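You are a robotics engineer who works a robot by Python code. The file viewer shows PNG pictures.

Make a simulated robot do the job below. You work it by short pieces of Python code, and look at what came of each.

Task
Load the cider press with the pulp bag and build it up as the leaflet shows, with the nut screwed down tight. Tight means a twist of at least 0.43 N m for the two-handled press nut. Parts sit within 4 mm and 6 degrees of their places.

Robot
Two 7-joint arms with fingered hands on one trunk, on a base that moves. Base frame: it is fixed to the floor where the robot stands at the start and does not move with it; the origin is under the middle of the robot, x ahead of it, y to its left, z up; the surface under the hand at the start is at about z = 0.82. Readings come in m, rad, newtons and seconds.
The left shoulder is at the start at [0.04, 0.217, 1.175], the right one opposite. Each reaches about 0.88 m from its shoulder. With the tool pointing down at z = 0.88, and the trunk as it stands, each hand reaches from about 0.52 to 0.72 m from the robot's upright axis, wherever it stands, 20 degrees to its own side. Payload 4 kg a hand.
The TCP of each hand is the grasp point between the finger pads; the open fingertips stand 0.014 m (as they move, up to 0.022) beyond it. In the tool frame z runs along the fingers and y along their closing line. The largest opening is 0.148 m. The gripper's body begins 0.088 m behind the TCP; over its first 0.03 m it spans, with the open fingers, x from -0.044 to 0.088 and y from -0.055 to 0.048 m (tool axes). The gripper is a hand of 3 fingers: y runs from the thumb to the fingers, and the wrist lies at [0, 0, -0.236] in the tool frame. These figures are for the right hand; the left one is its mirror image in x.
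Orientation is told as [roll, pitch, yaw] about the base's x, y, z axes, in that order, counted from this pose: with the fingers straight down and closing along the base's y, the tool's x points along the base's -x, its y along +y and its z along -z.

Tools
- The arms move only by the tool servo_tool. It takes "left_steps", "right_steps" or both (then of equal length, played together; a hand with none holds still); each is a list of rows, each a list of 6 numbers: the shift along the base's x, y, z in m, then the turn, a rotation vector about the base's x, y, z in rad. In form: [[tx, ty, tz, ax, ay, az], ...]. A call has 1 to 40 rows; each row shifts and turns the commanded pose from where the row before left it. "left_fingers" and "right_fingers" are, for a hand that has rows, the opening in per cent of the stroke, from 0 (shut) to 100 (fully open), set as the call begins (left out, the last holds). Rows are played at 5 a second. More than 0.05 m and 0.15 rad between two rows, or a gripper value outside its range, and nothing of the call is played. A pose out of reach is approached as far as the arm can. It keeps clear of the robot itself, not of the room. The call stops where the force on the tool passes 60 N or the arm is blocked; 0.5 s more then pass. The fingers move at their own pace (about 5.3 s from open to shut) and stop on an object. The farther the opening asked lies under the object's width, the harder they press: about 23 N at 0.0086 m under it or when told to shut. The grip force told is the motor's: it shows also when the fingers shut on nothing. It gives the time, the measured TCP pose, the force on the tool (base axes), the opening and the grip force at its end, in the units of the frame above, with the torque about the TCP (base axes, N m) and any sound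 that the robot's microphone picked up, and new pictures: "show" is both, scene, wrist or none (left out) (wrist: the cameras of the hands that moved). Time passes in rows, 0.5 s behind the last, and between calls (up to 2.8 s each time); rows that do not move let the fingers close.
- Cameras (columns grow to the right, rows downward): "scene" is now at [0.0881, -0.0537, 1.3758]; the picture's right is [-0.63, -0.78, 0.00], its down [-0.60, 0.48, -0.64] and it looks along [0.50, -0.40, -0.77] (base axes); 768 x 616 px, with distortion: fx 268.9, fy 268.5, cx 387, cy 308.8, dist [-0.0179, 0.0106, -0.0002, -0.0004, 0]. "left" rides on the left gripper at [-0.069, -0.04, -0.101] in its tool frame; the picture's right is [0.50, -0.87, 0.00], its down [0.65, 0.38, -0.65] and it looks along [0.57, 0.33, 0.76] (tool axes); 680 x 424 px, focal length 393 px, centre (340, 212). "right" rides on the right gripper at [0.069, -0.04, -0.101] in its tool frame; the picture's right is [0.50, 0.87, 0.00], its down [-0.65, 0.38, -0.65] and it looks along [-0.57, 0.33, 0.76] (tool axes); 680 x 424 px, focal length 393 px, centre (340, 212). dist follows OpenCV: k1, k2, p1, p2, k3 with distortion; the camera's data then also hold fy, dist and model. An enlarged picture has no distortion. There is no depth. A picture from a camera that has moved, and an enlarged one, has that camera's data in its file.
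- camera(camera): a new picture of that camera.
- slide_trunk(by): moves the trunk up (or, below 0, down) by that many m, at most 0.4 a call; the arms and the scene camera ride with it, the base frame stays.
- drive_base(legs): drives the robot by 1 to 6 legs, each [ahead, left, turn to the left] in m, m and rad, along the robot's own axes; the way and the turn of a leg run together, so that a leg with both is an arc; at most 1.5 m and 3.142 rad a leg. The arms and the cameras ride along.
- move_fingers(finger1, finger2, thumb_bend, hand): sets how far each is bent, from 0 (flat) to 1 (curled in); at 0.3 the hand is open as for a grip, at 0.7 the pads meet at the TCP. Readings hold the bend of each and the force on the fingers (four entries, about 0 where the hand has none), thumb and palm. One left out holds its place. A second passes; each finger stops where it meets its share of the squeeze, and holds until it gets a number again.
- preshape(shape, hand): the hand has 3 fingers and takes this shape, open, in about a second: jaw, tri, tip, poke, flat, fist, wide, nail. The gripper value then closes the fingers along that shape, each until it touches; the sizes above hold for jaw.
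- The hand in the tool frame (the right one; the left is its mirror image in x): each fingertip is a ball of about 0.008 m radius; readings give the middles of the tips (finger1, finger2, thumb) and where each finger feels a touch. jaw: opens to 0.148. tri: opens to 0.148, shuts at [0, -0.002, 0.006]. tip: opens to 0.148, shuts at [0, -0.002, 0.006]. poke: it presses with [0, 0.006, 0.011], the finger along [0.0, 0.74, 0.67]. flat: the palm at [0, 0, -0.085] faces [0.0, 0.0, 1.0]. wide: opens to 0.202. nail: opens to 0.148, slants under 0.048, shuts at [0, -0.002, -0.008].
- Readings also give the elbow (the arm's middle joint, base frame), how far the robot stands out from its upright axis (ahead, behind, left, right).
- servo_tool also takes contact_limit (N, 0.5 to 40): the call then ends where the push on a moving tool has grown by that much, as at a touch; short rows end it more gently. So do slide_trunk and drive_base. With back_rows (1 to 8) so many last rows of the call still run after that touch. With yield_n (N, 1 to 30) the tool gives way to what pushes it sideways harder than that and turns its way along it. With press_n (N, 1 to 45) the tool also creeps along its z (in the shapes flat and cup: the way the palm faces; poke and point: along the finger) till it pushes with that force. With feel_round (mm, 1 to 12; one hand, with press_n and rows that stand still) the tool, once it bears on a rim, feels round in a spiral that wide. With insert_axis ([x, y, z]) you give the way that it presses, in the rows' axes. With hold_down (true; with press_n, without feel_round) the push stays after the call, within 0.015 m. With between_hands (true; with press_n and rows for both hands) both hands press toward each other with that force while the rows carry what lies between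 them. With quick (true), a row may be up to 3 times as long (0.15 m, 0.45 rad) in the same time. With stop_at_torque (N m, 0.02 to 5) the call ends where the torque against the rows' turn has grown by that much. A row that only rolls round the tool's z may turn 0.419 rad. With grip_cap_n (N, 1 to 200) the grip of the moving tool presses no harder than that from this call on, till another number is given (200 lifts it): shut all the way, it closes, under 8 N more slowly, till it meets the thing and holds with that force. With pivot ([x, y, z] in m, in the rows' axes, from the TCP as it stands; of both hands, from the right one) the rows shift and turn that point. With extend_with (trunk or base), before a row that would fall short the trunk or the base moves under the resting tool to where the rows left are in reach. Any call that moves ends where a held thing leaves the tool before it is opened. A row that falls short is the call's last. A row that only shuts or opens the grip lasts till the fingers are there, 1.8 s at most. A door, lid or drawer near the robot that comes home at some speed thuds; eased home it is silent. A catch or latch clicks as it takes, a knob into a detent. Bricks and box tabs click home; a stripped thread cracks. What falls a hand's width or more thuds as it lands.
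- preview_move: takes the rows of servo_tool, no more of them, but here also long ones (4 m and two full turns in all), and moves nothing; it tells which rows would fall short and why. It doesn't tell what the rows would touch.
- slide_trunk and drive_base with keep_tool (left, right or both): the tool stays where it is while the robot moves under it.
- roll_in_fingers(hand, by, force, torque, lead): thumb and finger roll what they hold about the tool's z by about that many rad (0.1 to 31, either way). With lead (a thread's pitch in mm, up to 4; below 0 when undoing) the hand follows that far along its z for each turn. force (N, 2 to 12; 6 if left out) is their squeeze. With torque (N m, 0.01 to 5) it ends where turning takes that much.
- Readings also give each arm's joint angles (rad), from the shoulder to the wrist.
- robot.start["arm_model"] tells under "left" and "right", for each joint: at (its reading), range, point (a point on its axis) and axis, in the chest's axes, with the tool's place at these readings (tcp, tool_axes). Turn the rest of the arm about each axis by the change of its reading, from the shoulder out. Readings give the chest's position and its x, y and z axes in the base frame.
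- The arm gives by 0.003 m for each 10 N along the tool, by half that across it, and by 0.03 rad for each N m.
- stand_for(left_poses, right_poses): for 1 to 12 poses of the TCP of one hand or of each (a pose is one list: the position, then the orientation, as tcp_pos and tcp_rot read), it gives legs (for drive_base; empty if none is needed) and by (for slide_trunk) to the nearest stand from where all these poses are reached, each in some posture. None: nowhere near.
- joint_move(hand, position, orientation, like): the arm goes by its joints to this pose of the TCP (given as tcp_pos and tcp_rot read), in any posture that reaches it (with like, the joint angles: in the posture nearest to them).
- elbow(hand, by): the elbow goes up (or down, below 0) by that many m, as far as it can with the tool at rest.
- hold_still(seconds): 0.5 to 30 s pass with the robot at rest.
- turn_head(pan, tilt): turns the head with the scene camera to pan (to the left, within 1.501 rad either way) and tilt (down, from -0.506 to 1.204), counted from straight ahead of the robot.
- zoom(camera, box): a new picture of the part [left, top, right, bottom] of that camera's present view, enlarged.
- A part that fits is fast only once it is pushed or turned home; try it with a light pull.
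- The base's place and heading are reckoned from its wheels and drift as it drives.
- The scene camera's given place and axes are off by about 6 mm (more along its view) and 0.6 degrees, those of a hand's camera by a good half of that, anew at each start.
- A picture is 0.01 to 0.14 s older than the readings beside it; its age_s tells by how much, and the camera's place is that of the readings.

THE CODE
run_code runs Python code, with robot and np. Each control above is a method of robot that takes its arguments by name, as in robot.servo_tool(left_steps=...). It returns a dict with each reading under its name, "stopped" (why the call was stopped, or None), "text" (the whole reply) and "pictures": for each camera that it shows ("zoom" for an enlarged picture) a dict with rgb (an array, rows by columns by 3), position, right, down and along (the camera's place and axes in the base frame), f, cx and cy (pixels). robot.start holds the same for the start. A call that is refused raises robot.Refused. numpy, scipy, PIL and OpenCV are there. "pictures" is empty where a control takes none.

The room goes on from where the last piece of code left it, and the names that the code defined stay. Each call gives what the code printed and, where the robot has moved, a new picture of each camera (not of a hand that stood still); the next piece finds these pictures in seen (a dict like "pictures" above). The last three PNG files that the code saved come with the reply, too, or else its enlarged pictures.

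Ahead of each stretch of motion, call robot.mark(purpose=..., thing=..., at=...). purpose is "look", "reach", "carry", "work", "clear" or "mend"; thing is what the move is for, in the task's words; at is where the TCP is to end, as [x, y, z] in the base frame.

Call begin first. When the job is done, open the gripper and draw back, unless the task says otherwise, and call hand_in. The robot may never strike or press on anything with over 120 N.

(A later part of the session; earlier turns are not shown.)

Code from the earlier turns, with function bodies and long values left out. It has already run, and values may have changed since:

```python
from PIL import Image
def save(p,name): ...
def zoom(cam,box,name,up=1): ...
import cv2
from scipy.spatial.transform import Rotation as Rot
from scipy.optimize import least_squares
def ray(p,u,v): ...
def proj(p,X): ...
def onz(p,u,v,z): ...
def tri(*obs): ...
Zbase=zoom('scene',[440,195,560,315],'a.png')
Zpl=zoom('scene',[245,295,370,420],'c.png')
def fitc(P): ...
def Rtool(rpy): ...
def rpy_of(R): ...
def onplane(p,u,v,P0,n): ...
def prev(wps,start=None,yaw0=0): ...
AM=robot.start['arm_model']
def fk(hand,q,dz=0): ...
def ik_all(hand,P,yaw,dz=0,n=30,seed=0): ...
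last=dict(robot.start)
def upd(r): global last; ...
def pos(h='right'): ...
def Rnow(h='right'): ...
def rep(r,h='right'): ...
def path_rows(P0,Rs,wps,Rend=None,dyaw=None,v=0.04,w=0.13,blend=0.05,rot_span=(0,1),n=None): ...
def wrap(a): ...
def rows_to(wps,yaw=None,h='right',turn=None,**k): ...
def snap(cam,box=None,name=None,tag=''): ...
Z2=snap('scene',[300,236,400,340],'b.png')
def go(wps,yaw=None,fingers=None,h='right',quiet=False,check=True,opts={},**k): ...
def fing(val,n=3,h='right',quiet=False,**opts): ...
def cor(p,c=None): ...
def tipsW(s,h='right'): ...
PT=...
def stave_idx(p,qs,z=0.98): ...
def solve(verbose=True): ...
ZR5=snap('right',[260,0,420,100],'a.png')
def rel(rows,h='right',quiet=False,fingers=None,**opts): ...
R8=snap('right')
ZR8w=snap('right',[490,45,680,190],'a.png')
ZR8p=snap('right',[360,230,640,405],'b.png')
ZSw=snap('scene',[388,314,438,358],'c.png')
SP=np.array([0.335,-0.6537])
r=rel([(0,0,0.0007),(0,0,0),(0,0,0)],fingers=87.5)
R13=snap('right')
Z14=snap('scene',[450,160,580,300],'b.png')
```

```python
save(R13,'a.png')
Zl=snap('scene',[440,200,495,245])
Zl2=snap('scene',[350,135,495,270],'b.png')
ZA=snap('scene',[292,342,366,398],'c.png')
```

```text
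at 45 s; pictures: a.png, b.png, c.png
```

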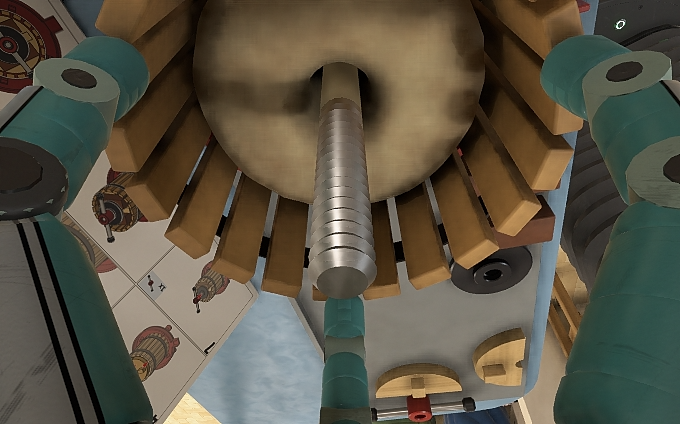

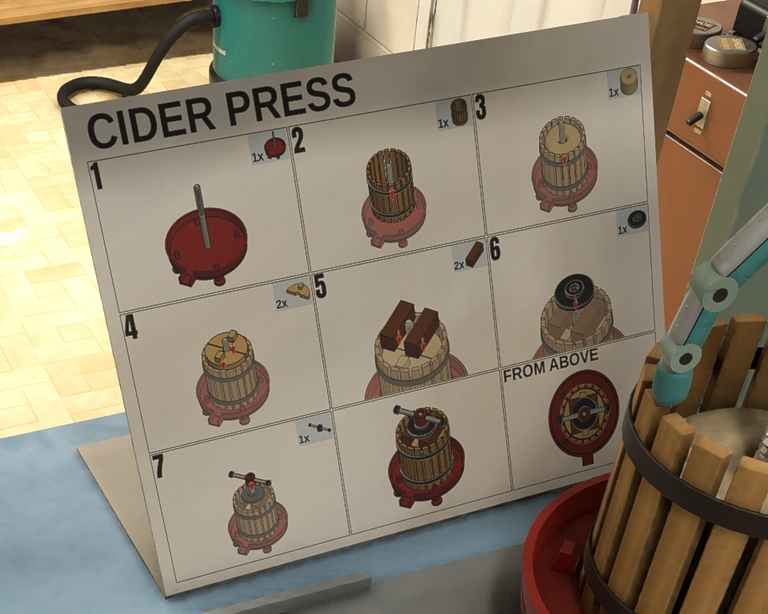

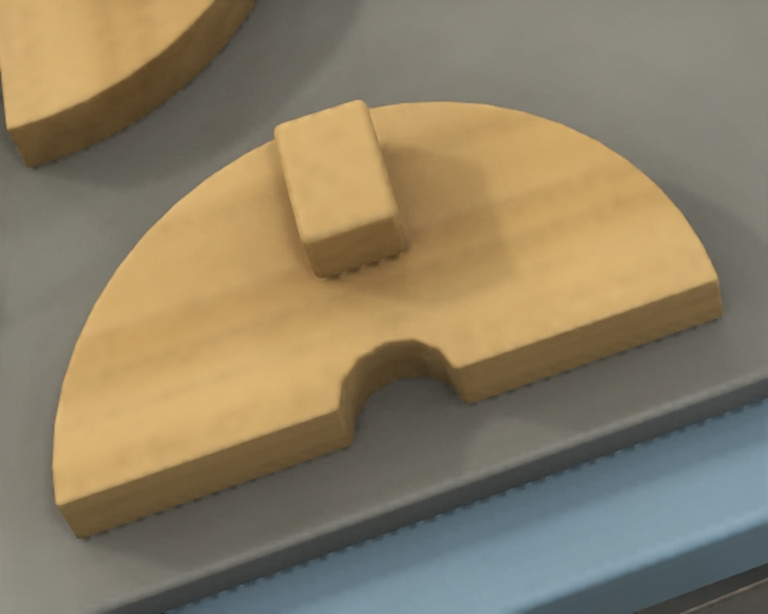

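```python
PT['AR']+=[(ZR8p,616,70),(ZA,719,279)]
PT['AL']+=[(ZR8p,560,264),(ZA,57,505)]
PT['ARb']=[(ZR8p,594,39),(ZA,721,319)]
PT['Bn']+=[(ZR8p,359,283),(ZA,7,129)]
PT['Bf']=[(ZR8p,73,310),(Zpl,287,66),(Z2,19,426)]
PT['nut']+=[(ZR8p,214.5,373.5)]
PT['capn']+=[(ZR8p,375,335)]; PT['capf']+=[(ZR8p,56,371)]
PT['wash']=[(ZR8w,415,256),(ZSw,394.5,258)]
PT['sp']+=[(R13,342.5,284),(Z14,418,177)]
PT['leafBL']+=[(R8,219,189),(Zl2,165,597)]
PT['leafTL']+=[(Zl2,62,110)]
XP=solve(); 
for k in XP: print(k,XP[k])
# leaflet plane
ex=np.array([-0.315,-0.949,0]); ey=XP['leafTL']-XP['leafBL']; ey-=ex*(ey@ex); ey/=np.linalg.norm(ey); nl=np.cross(ex,ey)
Q=cor(Zl); c0=onplane(cor(Zl2),583.5,415,XP['leafBL'],nl)
def rectify(p,c0,ex,ey,half,N=800):
    g=np.linspace(-half,half,N); U,V=np.meshgrid(g,g)
    X=c0+U.reshape(-1,1)*ex-V.reshape(-1,1)*ey; uv=proj(p,X).reshape(N,N,2).astype(np.float32)-0.5
    return cv2.remap(p['rgb'],uv[...,0],uv[...,1],cv2.INTER_CUBIC)
im=rectify(Q,c0,ex,ey,0.055); Image.fromarray(np.clip(im*1.7,0,255).astype(np.uint8)).save('a.png')
```

```text
kn [-0.1 -1.1] kn [-0.  -1.2] kn [-0.9 -1. ] kn [0.5 0.3] kn [-0.7  0.1] kn [0.8 0.3] kn [ 1.9 -0.6] kn [-0.4 -0.7] kn [0.3 0.5] kn [2.  0.6] kn [-0.5  0.1] kn [ 0.1 -0.2] kn [1.3 0. ] 
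cost 29.80113856389702 {'scene': array([ 0.0027, -0.0029, -0.0037,  0.0016,  0.0064,  0.0029]), 'right': array([ 0.0001,  0.0014, -0.0002, -0.0002, -0.0002,  0.002 ]), 'left': array([ 0.0011,  0.0028, -0.0007, -0.0021,  0.0018, -0.0012])} [ 0.0763  0.3206  0.4826 -0.3247  0.4884 -0.2676  0.9824]
sd [0.0019 0.0015 0.0015 0.0027 0.003  0.0016 0.0011 0.0008 0.001  0.0018 0.0022 0.0022 0.0017 0.0022 0.002  0.0044 0.0039 0.0039]
matc [0.3862 0.0304 0.8319]
AL [ 0.3737 -0.0554  0.8522]
AR [ 0.3315 -0.1857  0.8509]
AnL [ 0.3563 -0.109   0.8514]
AnR [ 0.349  -0.1319  0.8513]
nut [ 0.5431 -0.0633  0.8644]
capn [ 0.4648 -0.0383  0.8541]
capf [ 0.6208 -0.0891  0.8543]
Bn [ 0.458  -0.0866  0.8513]
post [ 0.9119 -0.1111  0.8262]
leafBL [ 0.599  -0.4246  0.8252]
iron1 [2.28   0.3215 0.0276]
iron2 [2.1883 0.0003 0.0184]
sp [ 0.3337 -0.652   1.0761]
leafTL [ 0.7403 -0.467   1.0852]
ARb [ 0.3317 -0.1848  0.8341]
Bf [ 0.5857 -0.137   0.8515]
wash [ 0.3279 -0.3365  0.8512]
at 45 s; pictures: a.png
```

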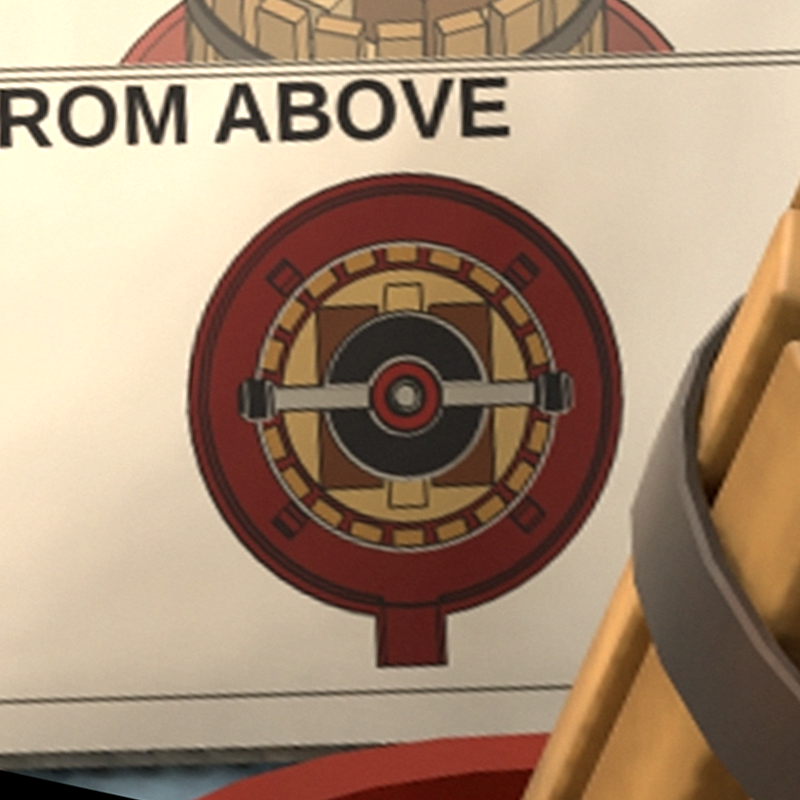

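```python
Q=cor(ZA); zt=0.8513
a=onz(Q,57,505,zt); b=onz(Q,719,279,zt); mid=(a+b)/2; t_=(b-a)/np.linalg.norm(b-a); rad=np.array([-t_[1],t_[0],0]); print('A edge',a,b,np.linalg.norm(b-a),'dir',np.degrees(np.arctan2(rad[1],rad[0])))
def loc(X): return np.array([(X-mid)@rad,(X-mid)@t_,X[2]])
print('knob base',loc(onz(Q,319,278,zt)),loc(onz(Q,408,250,zt)),'notch',loc(onz(Q,338,410,zt)),loc(onz(Q,455,369,zt)),loc(onz(Q,384,343,zt)))
for z in [0.867,0.869,0.871]: print('knob top',[loc(onz(Q,*q,z)) for q in [(304,244),(397,214),(365,98),(274,126)]])
print('arc',fitc([loc(onz(Q,*q,zt)) for q in [(53,450),(72,350),(130,252),(205,181),(440,102),(540,118),(630,166),(695,232)]]))
Q=cor(Zbase)
lug=[onz(Q,*q,0.886) for q in [(198,309),(335,467),(545,402)]]; print(lug, np.degrees(np.arctan2(*(lug[0]-lug[1])[1::-1])), np.degrees(np.arctan2(*(lug[1]-lug[2])[1::-1]))-90)
s1=onz(Q,521,552,0.885); s2=onz(Q,578,532,0.885); print(s1,s2,np.degrees(np.arctan2(*(SP-((s1+s2)/2)[:2])[::-1])))
print('lug from hand cam',np.degrees(np.arctan2(*(onz(cor(ZR5),307.5,298,0.886)[:2]-SP)[::-1]))-45)
def ik_near(P,yaw,like,hand='right',dz=0):
    rg=np.array(AM[hand]['range']); Rt=Rtool([0,0,np.radians(yaw)])
    def f(q):
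        p,R,_=fk(hand,q,dz); return np.r_[p-P,0.3*Rot.from_matrix(R@Rt.T).as_rotvec(),0.002*(q-like)]
    return least_squares(f,np.clip(like,rg[:,0]+1e-3,rg[:,1]-1e-3),bounds=(rg[:,0],rg[:,1])).x
q0=ik_near(np.array([0.33,-0.62,1.12]),28,np.array(last['right_joint angles']))
q1=ik_near(np.array([0.39,-0.135,0.95]),72,np.array([1.5,0.6,-1.7,2.1,-2.2,1.9,1.35])); print(q0,q1)
for s in np.linspace(0,1,9):
    p,R,pts=fk('right',q0+(q1-q0)*s); print(p,rpy_of(R),pts[3])
```

```text
A edge [ 0.374  -0.0554  0.8513] [ 0.3314 -0.1858  0.8513] 0.13713608370402655 dir -18.06853697501698
knob base [ 0.0302 -0.0095  0.8513] [0.0299 0.0094 0.8513] notch [-0.0002 -0.0123  0.8513] [0.     0.012  0.8513] [ 0.0109 -0.0002  0.8513]
knob top [array([ 0.0299, -0.0098,  0.867 ]), array([0.0298, 0.0096, 0.867 ]), array([0.0593, 0.0097, 0.867 ]), array([ 0.0595, -0.0098,  0.867 ])]
knob top [array([ 0.0287, -0.0097,  0.869 ]), array([0.0286, 0.0096, 0.869 ]), array([0.058 , 0.0097, 0.869 ]), array([ 0.0582, -0.0097,  0.869 ])]
knob top [array([ 0.0275, -0.0096,  0.871 ]), array([0.0274, 0.0097, 0.871 ]), array([0.0567, 0.0098, 0.871 ]), array([ 0.0569, -0.0095,  0.871 ])]
arc (array([-0.0014, -0.0004]), np.float64(0.0686), 0.00022)
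[array([ 0.4186, -0.6145,  0.886 ]), array([ 0.2927, -0.572 ,  0.886 ]), array([ 0.2523, -0.6983,  0.886 ])] -18.623328384357627 -17.738430109981877
[ 0.2013 -0.5957  0.885 ] [ 0.191  -0.6289  0.885 ] -16.604938272018764
lug from hand cam -16.889483398710237
[ 0.0553  1.9721 -0.0202  1.4243 -1.8659  2.0465  0.2518] [ 1.6212  0.6424 -1.5957  2.175  -2.1373  1.8846  1.2434]
[ 0.33 -0.62  1.12] [-0.     -0.      0.4887] [ 0.0613 -0.5531  1.3184]
[ 0.3169 -0.6016  1.0455] [ 0.1193 -0.0361  0.4234] [ 0.0481 -0.5733  1.2584]
[ 0.3271 -0.5526  0.9801] [ 0.2328 -0.063   0.4239] [ 0.0584 -0.5818  1.1985]
[ 0.3518 -0.4808  0.9345] [ 0.3183 -0.0884  0.4854] [ 0.0905 -0.5784  1.1475]
[ 0.3792 -0.3963  0.9123] [ 0.3585 -0.1141  0.5982] [ 0.1394 -0.5636  1.1127]
[ 0.399  -0.3099  0.9105] [ 0.3429 -0.1326  0.7493] [ 0.198  -0.5381  1.0991]
[ 0.406  -0.2322  0.9212] [ 0.2708 -0.129   0.9232] [ 0.2579 -0.5031  1.1088]
[ 0.401  -0.1719  0.9362] [ 0.1515 -0.0879  1.1001] [ 0.3106 -0.4604  1.1404]
[ 0.39  -0.135  0.95 ] [-0.      0.      1.2566] [ 0.3492 -0.4114  1.1898]
at 45 s; pictures: none, as the robot has not moved
```

```python
for q,e in ik_all('right',pos(),28,0,n=24): print('   ',q.round(2),e.round(3))
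for wps in [[(0.334,-0.652,1.11),(0.37,-0.45,1.11),(0.388,-0.133,0.95),(0.388,-0.133,0.866)],
            [(0.334,-0.652,1.11),(0.37,-0.48,1.11),(0.37,-0.43,0.95),(0.388,-0.133,0.93),(0.388,-0.133,0.866)]]:
    print(robot.preview_move(right_steps=rows_to(wps,yaw=72,v=0.03))['text'])
print(robot.stand_for(right_poses=[[0.388,-0.133,0.866,0,0,1.257],[0.51,-0.145,0.866,0,0,-0.37],[0.543,-0.063,0.86,0,0,0],[0.335,-0.654,1.12,0,0,0],[0.286,-0.466,0.86,0,0,0]])['text'])
```

```text
[ 1.47  0.45  1.13  1.39  0.58  2.74 -1.87] [ 0.356 -0.399  1.156]
    [ 1.21  1.53 -0.86  1.39 -2.61  2.47 -0.04] [ 0.08  -0.581  1.181]
    [-0.42  1.61  0.69  1.39 -2.45  2.34  0.06] [ 0.075 -0.581  1.197]
    [ 2.82  1.52 -2.56  1.39 -2.43  2.32  0.07] [ 0.074 -0.581  1.2  ]
    [ 0.03  1.8  -0.05  1.39 -1.97  1.95  0.26] [ 0.067 -0.572  1.259]
    [ 1.99  0.37  1.68  1.39  0.62  1.68 -1.12] [ 0.342 -0.375  1.307]
right hand would fall short: row 22, 23, 24, 25 (row 22: joint 1, 2 at its end (1 is at the shoulder); short by 0.014 m and 0.017 rad; another posture of the arm reaches the last pose; with extend_with the robot looks for a place from which the rows are in reach)
right fingertips at the last pose, as now bent (base frame): [[0.333, -0.184, 0.86], [0.373, -0.064, 0.859], [0.457, -0.158, 0.86]]
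right hand would fall short: row 24, 25, 26 (row 24: joint 1, 2 at its end (1 is at the shoulder); short by 0.03 m and 0.035 rad; another posture of the arm reaches the last pose; with extend_with the robot looks for a place from which the rows are in reach)
right fingertips at the last pose, as now bent (base frame): [[0.334, -0.184, 0.86], [0.373, -0.064, 0.86], [0.457, -0.158, 0.861]]
legs: [[0.0, 0.0, 0.262]]
by: 0.1
at 45 s; pictures: scene
```

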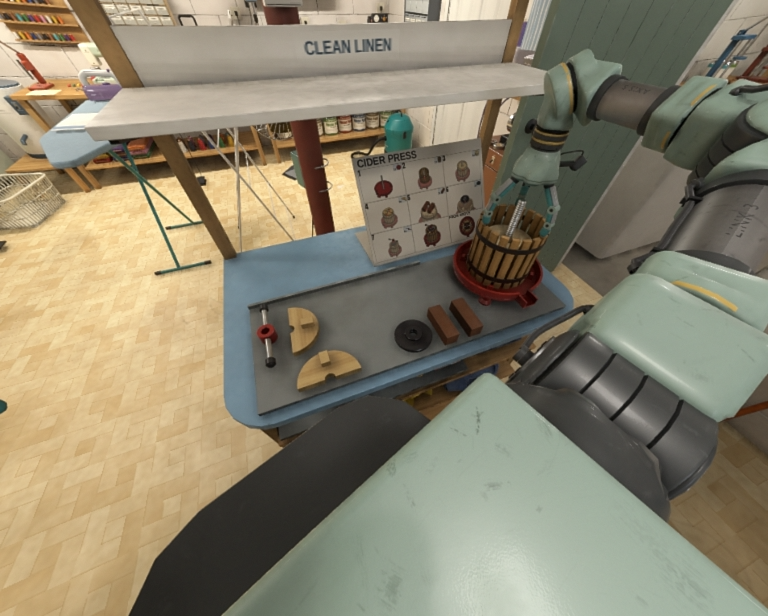

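```python
robot.mark(purpose='clear',thing='pulp bag',at=[0.334,-0.652,1.067])
r=upd(robot.slide_trunk(by=0.03))
robot.mark(purpose='reach',thing='first half plate',at=[0.388,-0.133,0.866])
r=upd(robot.slide_trunk(by=0.125,keep_tool='right')); rep(r)
for wps in [[(0.365,-0.45,1.067),(0.388,-0.133,0.99),(0.388,-0.133,0.866)]]:
    print(robot.preview_move(right_steps=rows_to(wps,yaw=72,v=0.03))['text'])
Z15=snap('scene',[430,220,560,350],'b.png'); R14=snap('right')
```

```text
stopped: None | t 48.7
   tcp_pos [0.3335, -0.6552, 1.0653]
   tcp_rot [0.002, 0.001, 0.491]
   ft_force [0.0, 0.0, -0.2]
   moment [0.02, 0.01, 0.01]
   opening 0.1285
   gripper_force 0.1
   bend [0.35, 0.35, 0.35]
   finger forces [0.1, 0.0, 0.0, 0.0, 0.1, 0.0]
   fingertips [[0.0633, 0.0366, 0.0057], [-0.064, 0.0361, 0.0063], [0.0003, -0.0724, 0.0056]]
   joint angles [0.195, 1.646, -0.386, 1.449, -1.977, 1.669, 0.424]
   elbow [0.0628, -0.5858, 1.3518]
   trunk [-0.501, 0.005] [0.0046, -0.0016, 1.3277]
every row is in reach
right fingertips at the last pose, as now bent (base frame): [[0.334, -0.18, 0.861], [0.374, -0.061, 0.861], [0.458, -0.155, 0.862]]
at 49 s; pictures: scene, right, left, b.png
```

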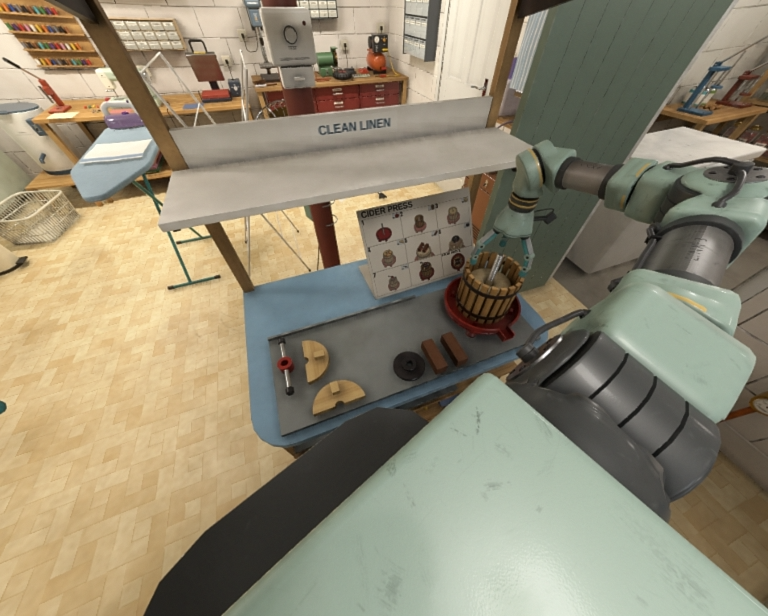

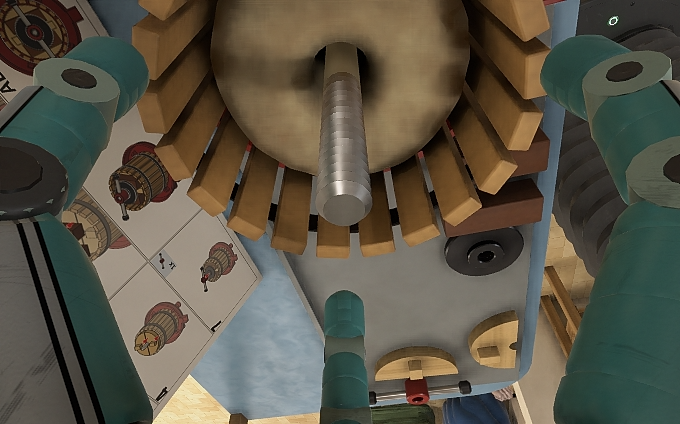

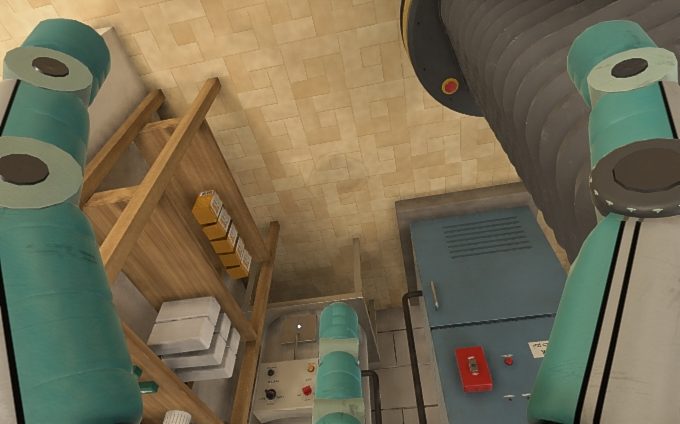

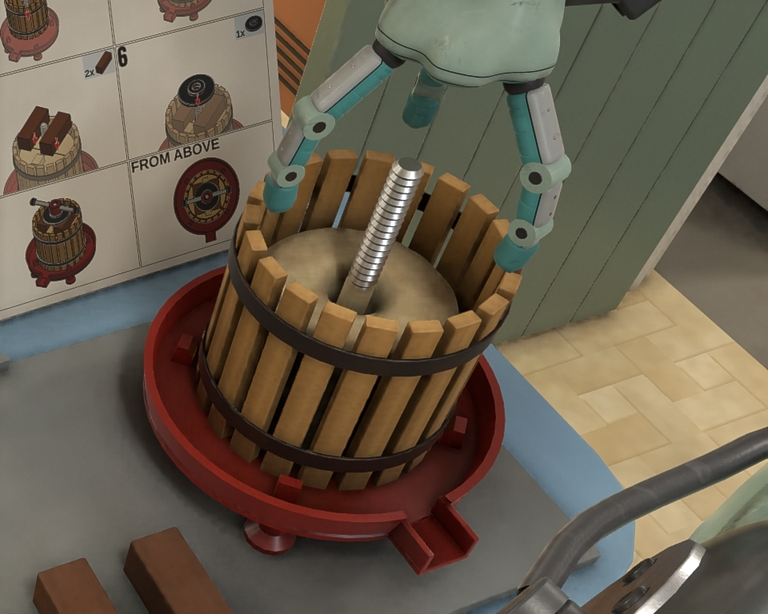

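```python
def az(d): return np.array([np.cos(np.radians(d)),np.sin(np.radians(d)),0])
gA=mid+rad*0.052; print(gA)
robot.mark(purpose='reach',thing='first half plate',at=[float(gA[0]),float(gA[1]),0.868])
r=go([(0.36,-0.58,1.10),(0.385,-0.40,1.08),(gA[0],gA[1],0.99),(gA[0],gA[1],0.925)],yaw=72,v=0.03,rot_span=(0.2,0.85),blend=0.06)
R15=snap('right'); Z16=snap('scene',[275,320,385,430],'b.png')
```

```text
[ 0.4021 -0.1368  0.8513]
stopped: None | t 54.4
   tcp_pos [0.4019, -0.1352, 0.9279]
   tcp_rot [-0.004, 0.005, 1.253]
   ft_force [-0.2, -0.3, 0.7]
   moment [0.0, -0.01, -0.03]
   opening 0.1285
   gripper_force 0.1
   bend [0.35, 0.35, 0.35]
   finger forces [0.0, 0.0, 0.0, 0.0, 0.0, 0.0]
   fingertips [[0.0633, 0.0366, 0.0057], [-0.064, 0.0361, 0.0063], [0.0003, -0.0724, 0.0056]]
   joint angles [1.063, 0.611, -1.475, 2.009, -2.651, 1.911, 1.082]
   elbow [0.3168, -0.4021, 1.1816]
   trunk [-0.501, 0.005] [0.0052, 0.0008, 1.3304]
  * right joints allow a turn about the tool's z of [2.094, -4.712]
at 54 s; pictures: scene, right, b.png
```

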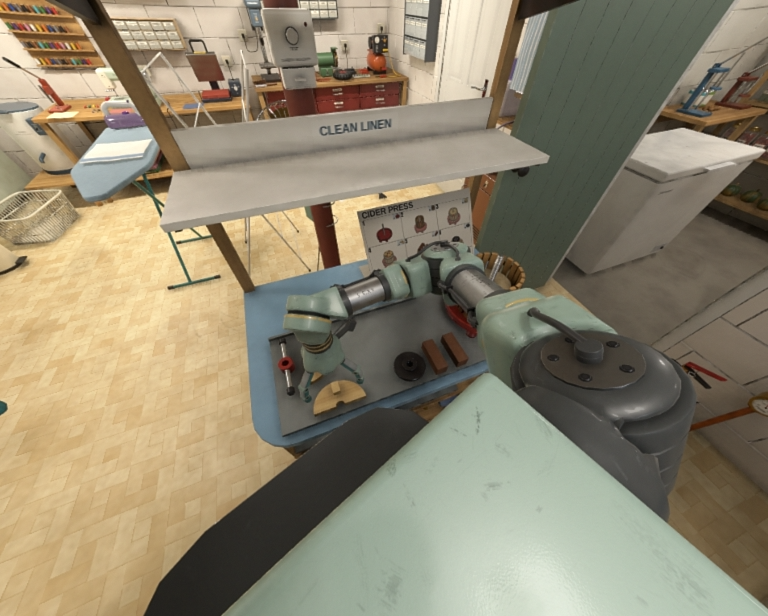

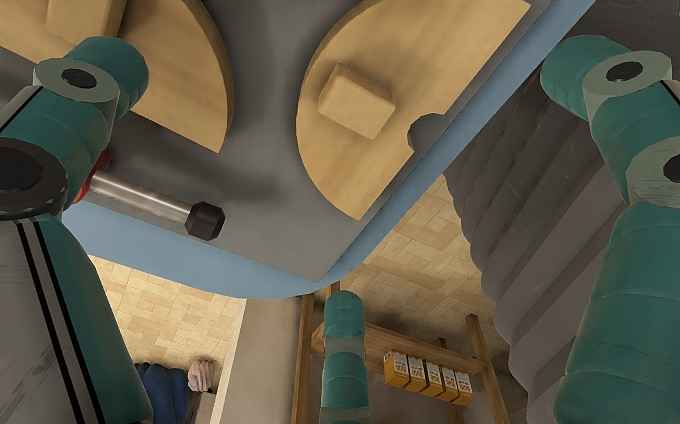

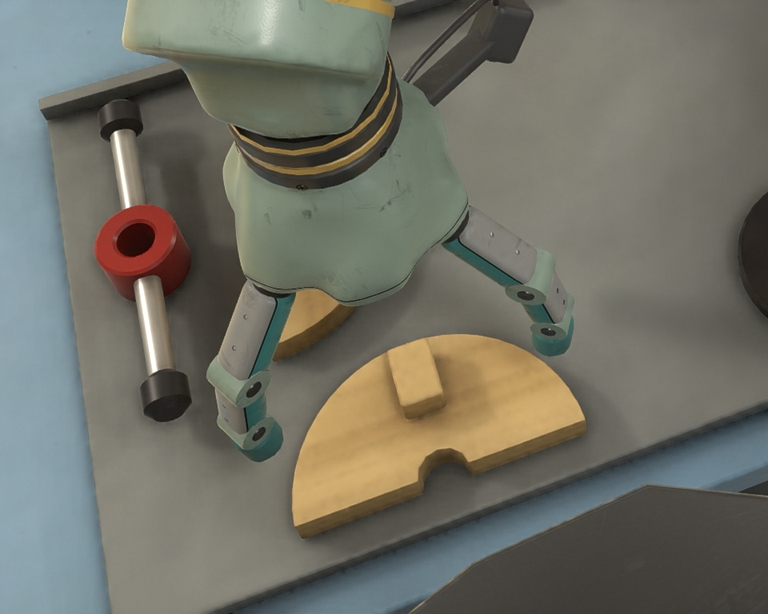

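```python
PT['AL']+=[(R15,359,221),(Z16,295,527)]; PT['AR']+=[(R15,531,5),(Z16,585,418)]
PT['AnL']+=[(R15,414,152)]; PT['AnR']+=[(R15,444,114)]
PT['Bn']+=[(R15,219,153)]; PT['capn']+=[(R15,204.5,221),(Z16,165.5,394)]; PT['capf']+=[(Z16,120,119)]
PT['matc']+=[(R15,318,283)]; PT['nut']+=[(Z16,135.5,239.5)]
PT['sp']+=[(R14,343.5,210),(Z15,409,164.5)]
XP=solve()
for k in XP: print(k,XP[k])
Q=cor(R15)
a=onz(Q,359,221,0.851); b=onz(Q,531,5,0.851); mid=(a+b)/2; t_=(b-a)/np.linalg.norm(b-a); rad=np.array([-t_[1],t_[0],0]); print('A edge',a,b,np.linalg.norm(b-a),'dir',np.degrees(np.arctan2(rad[1],rad[0])), mid+rad*0.052)
print([loc(onz(Q,*q,0.867)) for q in [(318,112),(373,140),(396,105),(339,76)]])
r=upd(robot.move_fingers(finger1=0.56,finger2=0.56,thumb_bend=0.44,hand='right')); rep(r)
R16=snap('right'); Z17=snap('scene',[275,320,385,430],'b.png')
```

```text
kn [ 0.5 -1.2] kn [ 0.2 -1.3] kn [-0.7 -1.1] kn [0.6 0.7] kn [-0.6  0.2] kn [1.2 0.4] kn [ 1.7 -0.5] kn [-0.4 -0.7] kn [0.6 0.7] kn [1.8 0.8] kn [-0.6  0.1] kn [ 0.1 -0.3] kn [ 1.3 -0.1] 
cost 36.47321577679142 {'scene': array([ 0.0001, -0.0035, -0.0028,  0.0013,  0.01  ,  0.0044]), 'right': array([ 0.0012,  0.0022,  0.0003,  0.0027, -0.0048,  0.0042]), 'left': array([ 0.0006,  0.0012, -0.0009, -0.0011,  0.0014, -0.0012])} [ 0.0761  0.1059  0.483  -0.325   0.4886 -0.2674  0.9823]
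sd [0.0014 0.0012 0.001  0.0019 0.0022 0.0013 0.0008 0.0008 0.0008 0.0016 0.0017 0.0017 0.0016 0.0017 0.0019 0.0037 0.0035 0.0035]
matc [0.388  0.03   0.8309]
AL [ 0.3755 -0.0557  0.8508]
AR [ 0.3332 -0.186   0.8501]
AnL [ 0.3582 -0.1093  0.8501]
AnR [ 0.3507 -0.1323  0.8496]
nut [ 0.5448 -0.0642  0.8632]
capn [ 0.4669 -0.039   0.8529]
capf [ 0.6225 -0.0903  0.8533]
Bn [ 0.4596 -0.0873  0.8501]
post [ 0.9131 -0.1132  0.8246]
leafBL [ 0.5988 -0.4252  0.8251]
iron1 [2.2978 0.3162 0.0137]
iron2 [ 2.2046 -0.007   0.0047]
sp [ 0.3334 -0.6515  1.0764]
leafTL [ 0.7408 -0.4682  1.0843]
ARb [ 0.333  -0.1849  0.8335]
Bf [ 0.5869 -0.138   0.8506]
wash [ 0.3286 -0.3363  0.8513]
A edge [ 0.376  -0.0566  0.851 ] [ 0.3343 -0.186   0.851 ] 0.13596406940245173 dir -17.886078867820267 [ 0.4046 -0.1373  0.851 ]
[array([ 0.0573, -0.0098,  0.867 ]), array([ 0.0284, -0.0096,  0.867 ]), array([0.029, 0.01 , 0.867]), array([0.0571, 0.009 , 0.867 ])]
stopped: None | t 55.7
   tcp_pos [0.4021, -0.1354, 0.9279]
   tcp_rot [-0.004, 0.005, 1.253]
   ft_force [0.0, -0.3, 0.6]
   moment [0.01, -0.03, -0.01]
   opening 0.0642
   gripper_force 0.0
   bend [0.56, 0.55, 0.45]
   finger forces [0.1, 0.1, 0.0, 0.0, 0.0, 0.0]
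   fingertips [[0.0302, 0.0169, 0.0057], [-0.0298, 0.0175, 0.0056], [-0.0005, -0.0557, 0.0061]]
   joint angles [1.065, 0.611, -1.473, 2.009, -2.651, 1.911, 1.082]
   elbow [0.3168, -0.4021, 1.1816]
   trunk [-0.501, 0.005] [0.0052, 0.0008, 1.3304]
  * left_mean force [0.0, 0.24, -0.04]
  * right_mean force [0.12, -0.16, 0.07]
at 56 s; pictures: scene, right, b.png
```

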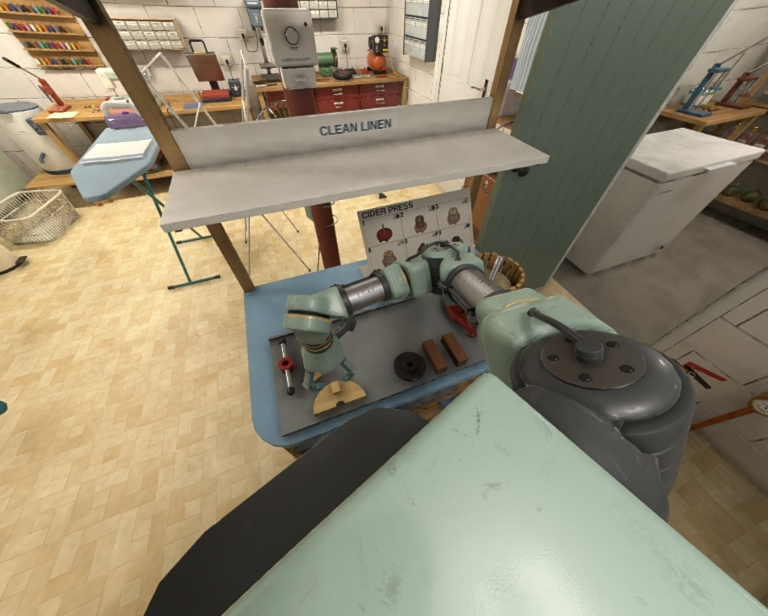

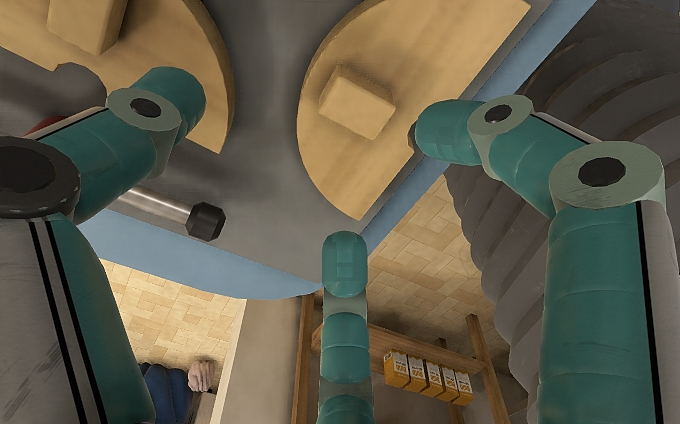

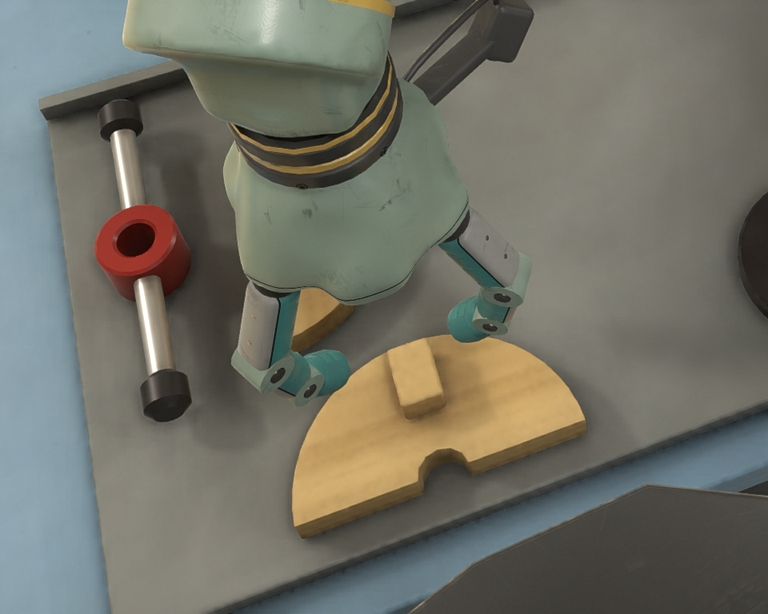

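```python
r=go([(0.4033,-0.137,0.89),(0.4033,-0.137,0.867)],yaw=72,v=0.012,opts=dict(contact_limit=3,grip_cap_n=200))
R17=snap('right'); Z18=snap('scene',[295,345,385,430],'b.png')
```

```text
stopped: None | t 58.8
   tcp_pos [0.4032, -0.1373, 0.8671]
   tcp_rot [-0.006, -0.001, 1.252]
   ft_force [0.2, -0.6, 0.2]
   moment [-0.03, -0.01, 0.0]
   opening 0.0642
   gripper_force 0.1
   bend [0.56, 0.56, 0.45]
   finger forces [0.0, 0.1, 0.0, 0.0, 0.0, 0.1]
   fingertips [[0.0302, 0.0169, 0.0057], [-0.0298, 0.0175, 0.0056], [-0.0005, -0.0557, 0.0061]]
   joint angles [0.984, 0.597, -1.539, 1.895, -2.672, 1.738, 1.112]
   elbow [0.3076, -0.3972, 1.1554]
   trunk [-0.501, 0.005] [0.0052, 0.0008, 1.3302]
  * right joints allow a turn about the tool's z of [2.094, -4.887]
at 59 s; pictures: scene, right, b.png
```

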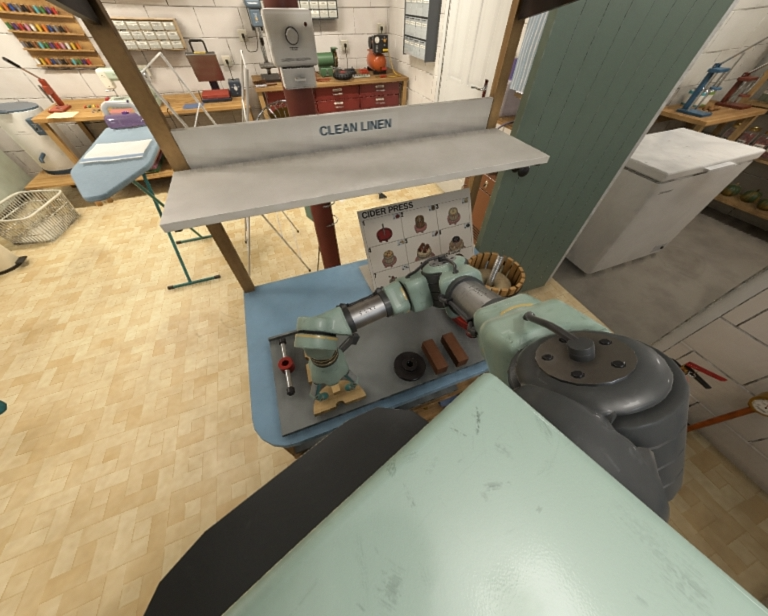

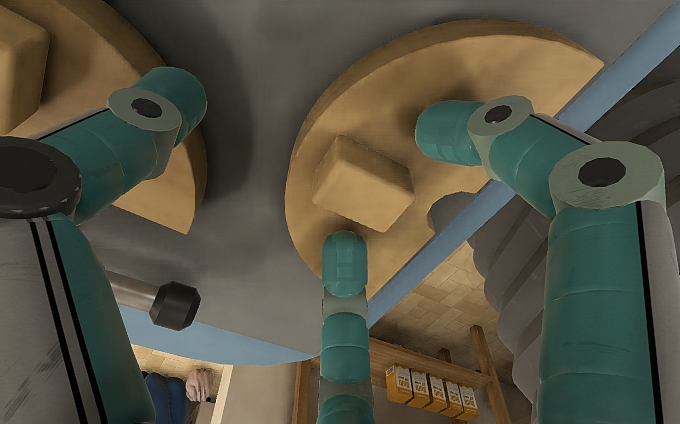

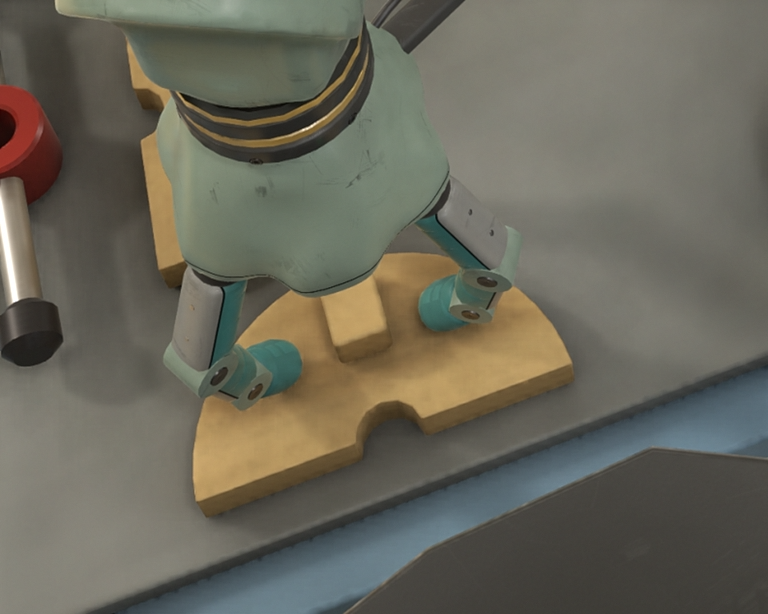

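```python
for q1,q2 in zip([(318,112),(373,140),(396,105),(339,76)],[(311,201),(384,233),(416,195),(339,160)]):
    print(tri((cor(R15),*q1),(cor(R17),*q2)))
print(tri((cor(R17),605,64),(cor(Z16),585,418)),tri((cor(R17),187,236),(cor(Zpl),310,286)))
r=upd(robot.move_fingers(finger1=0.7,finger2=0.7,hand='right')); rep(r)
R18=snap('right'); Z19=snap('scene',[295,345,385,430],'b.png')
```

```text
(array([ 0.4123, -0.1304,  0.8686]), [0.0004, 0.0004])
(array([ 0.3855, -0.1228,  0.8703]), [0.0004, 0.0004])
(array([ 0.3805, -0.142 ,  0.8719]), [0.0003, 0.0003])
(array([ 0.4065, -0.1484,  0.8696]), [0.0004, 0.0004])
(array([ 0.3331, -0.1859,  0.8513]), [0.0002, 0.0002]) (array([ 0.4588, -0.087 ,  0.8509]), [0.0001, 0.0001])
stopped: None | t 60.0
   tcp_pos [0.4018, -0.1372, 0.8699]
   tcp_rot [0.001, -0.001, 1.253]
   ft_force [-3.6, -1.6, 10.7]
   moment [-0.07, 0.18, -0.01]
   opening 0.0519
   gripper_force 7.4
   bend [0.62, 0.62, 0.45]
   finger forces [10.7, 4.5, 0.1, 0.0, 0.0, 0.0]
   fingertips [[0.0158, 0.0089, 0.0114], [-0.0166, 0.0082, 0.0104], [-0.0005, -0.0557, 0.0061]]
   joint angles [0.99, 0.597, -1.538, 1.895, -2.658, 1.742, 1.107]
   elbow [0.3107, -0.3957, 1.1574]
   trunk [-0.501, 0.005] [0.0041, 0.0001, 1.3301]
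  * left_mean force [0.02, 0.01, 0.12]
  * right_mean force [-0.96, 0.07, 4.65]
  * right_touch [[0.0147, 0.0103, 0.0183], [-0.0123, 0.0094, 0.0138], None]
at 60 s; pictures: scene, right, b.png
```

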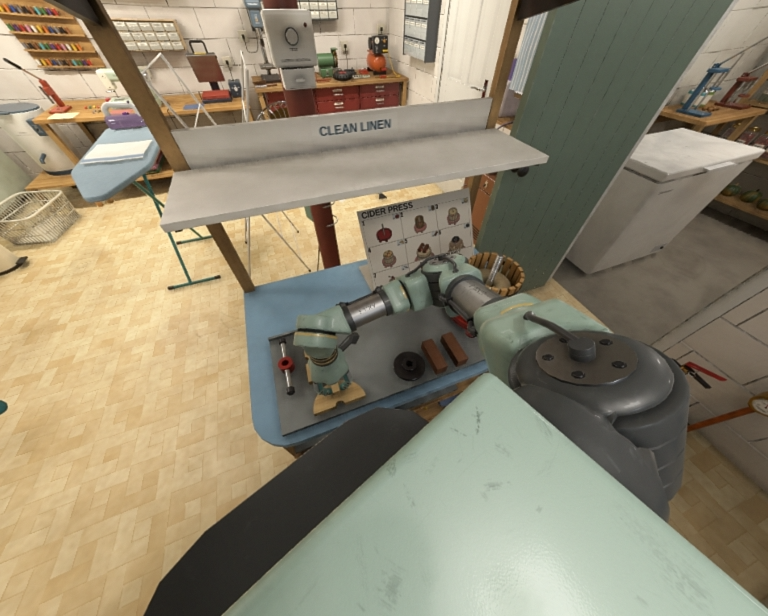

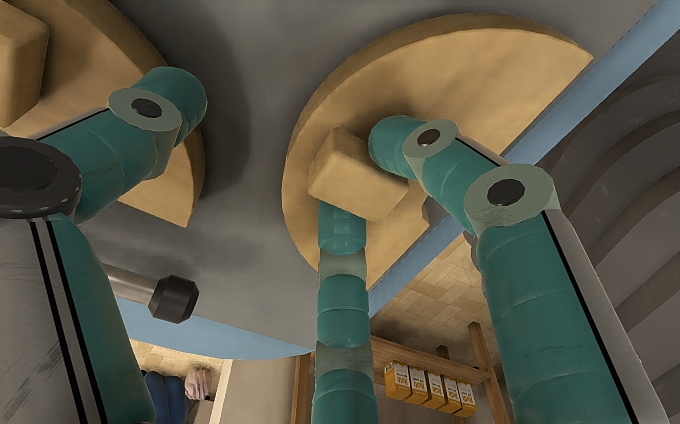

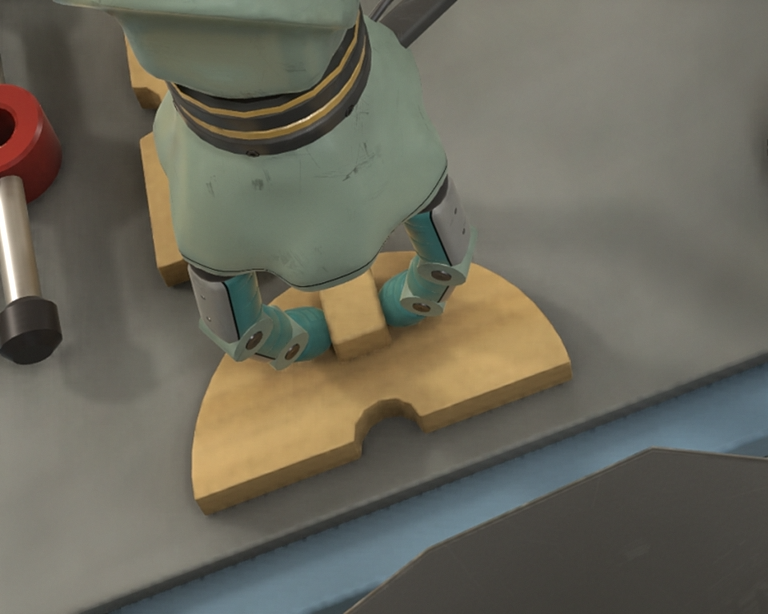

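```python
robot.mark(purpose='carry',thing='first half plate',at=[0.384,-0.669,1.007])
r=rel([(0,0,0.002),(0,0,0.003),(0,0,0.005),(0,0,0.008),(0,0,0.008)])
R19=snap('right'); Z20=snap('scene',[290,335,385,430],'b.png')
```

```text
stopped: None | t 61.5
   tcp_pos [0.4029, -0.1367, 0.8921]
   tcp_rot [-0.005, -0.002, 1.252]
   ft_force [-0.5, -1.1, -1.3]
   moment [-0.02, 0.01, -0.02]
   opening 0.0486
   gripper_force 4.0
   bend [0.63, 0.62, 0.45]
   finger forces [3.9, 3.8, 0.0, 0.0, 0.1, 0.1]
   fingertips [[0.0146, 0.0054, 0.0117], [-0.0168, 0.007, 0.0118], [-0.0005, -0.0557, 0.0061]]
   joint angles [1.03, 0.609, -1.531, 1.946, -2.646, 1.784, 1.114]
   elbow [0.3107, -0.4013, 1.168]
   trunk [-0.501, 0.005] [0.0047, 0.0002, 1.3297]
  * right_touch [[0.0089, 0.0066, 0.0119], [-0.0109, 0.0057, 0.011], None]
  * right joints allow a turn about the tool's z of [2.094, -4.712]
at 62 s; pictures: scene, right, b.png
```

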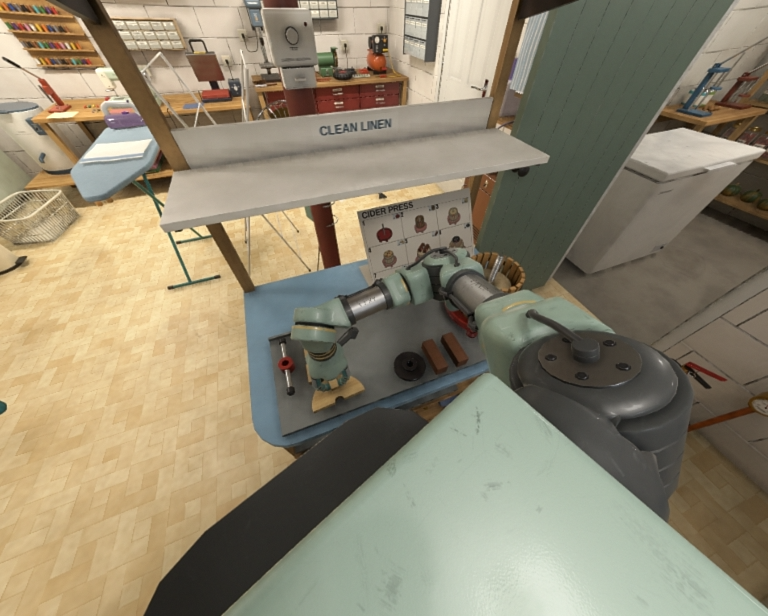

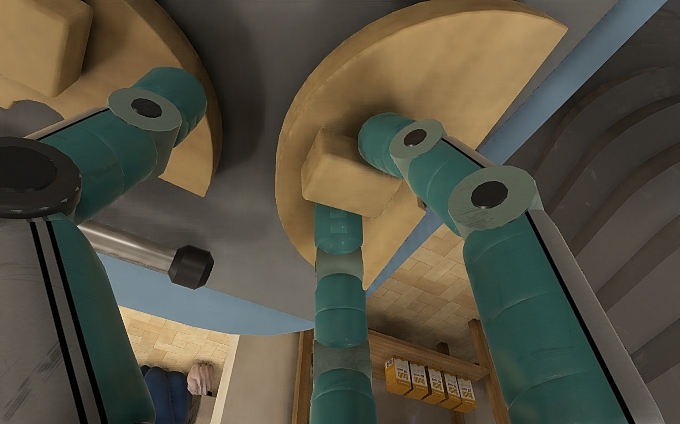

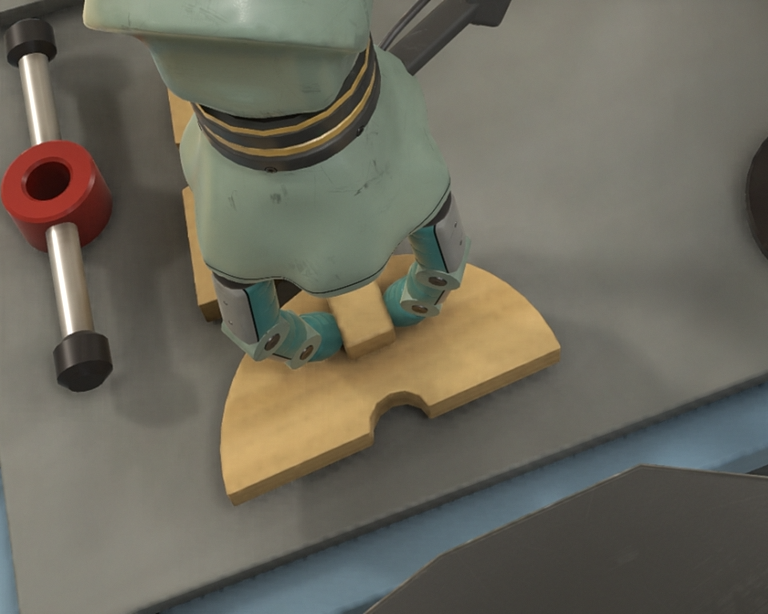

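```python
PM={'L':(0,0.0686,0),'R':(0,-0.0686,0),'Lb':(0,0.0686,-0.017),'Rb':(0,-0.0686,-0.017),'nL':(0,0.0121,0),'nR':(0,-0.0121,0),
    'kiL':(0.0305,0.0093,0.018),'kiR':(0.0305,-0.0093,0.018),'koL':(0.059,0.0093,0.018),'koR':(0.059,-0.0093,0.018),'kobR':(0.0595,-0.0097,0),'kobL':(0.0595,0.0097,0)}
def fitpose(model,obs,X0,yaw0):
    def f(x):
        R=Rot.from_euler('xyz',x[3:]).as_matrix()
        return np.concatenate([proj(cor(p),R@np.array(model[k])+x[:3])[0]-[u,v] for p,k,u,v in obs])
    s=least_squares(f,np.r_[X0,0,0,np.radians(yaw0)],loss='soft_l1',f_scale=2,x_scale=[.01]*3+[.1]*3)
    print('pos',s.x[:3],'rpy deg',np.degrees(s.x[3:]).round(1),'res',s.fun.round(0)); return s.x[:3],Rot.from_euler('xyz',s.x[3:]).as_matrix()
Pp,Rp=fitpose(PM,[(R19,'R',568,29),(R19,'L',366,292),(R19,'koL',301,198),(R19,'kiL',376,219),(R19,'kiR',404,179),(R19,'koR',325,154),(R19,'kobR',321,127),
 (Z20,'L',228,496),(Z20,'Lb',235,506),(Z20,'R',561,348),(Z20,'Rb',560,361),(Z20,'nL',369,434),(Z20,'nR',429,408)],mid,-18)
print('tool-frame',Rnow().T@(Pp-pos()))
```

```text
pos [ 0.3581 -0.1239  0.8681] rpy deg [  2.2  -7.9 -13.5] res [ 3. -6.  0. -1.  0.  2.  1.  0. -1.  0. -1.  1. -4. -4. -1.  0. -2.  1.  0.  2. -0.  1.  1. -0. -0. -0.]
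tool-frame [0.0019 0.0467 0.0237]
at 62 s; pictures: none, as the robot has not moved
```

```python
r=upd(robot.hold_still(seconds=0.5)); rep(r)
R20=snap('right',None,'a.png')
```

```text
stopped: None | t 62.0
   tcp_pos [0.4027, -0.1368, 0.8924]
   tcp_rot [-0.005, -0.002, 1.252]
   ft_force [-0.3, -0.2, -0.8]
   moment [-0.01, 0.0, 0.01]
   opening 0.0486
   gripper_force 3.8
   bend [0.63, 0.62, 0.45]
   finger forces [3.7, 3.8, 0.1, 0.0, 0.0, 0.0]
   fingertips [[0.0146, 0.0054, 0.0117], [-0.0168, 0.007, 0.0118], [-0.0005, -0.0557, 0.0061]]
   joint angles [1.03, 0.609, -1.531, 1.946, -2.646, 1.785, 1.114]
   elbow [0.3105, -0.4008, 1.1693]
   trunk [-0.501, 0.005] [0.0045, 0.0001, 1.3297]
  * left_mean force [0.0, 0.03, -0.11]
  * right_mean force [0.02, -0.28, -0.48]
  * right_touch [[0.0093, 0.006, 0.0122], [-0.0108, 0.0059, 0.0106], None]
at 62 s; pictures: scene, a.png
```

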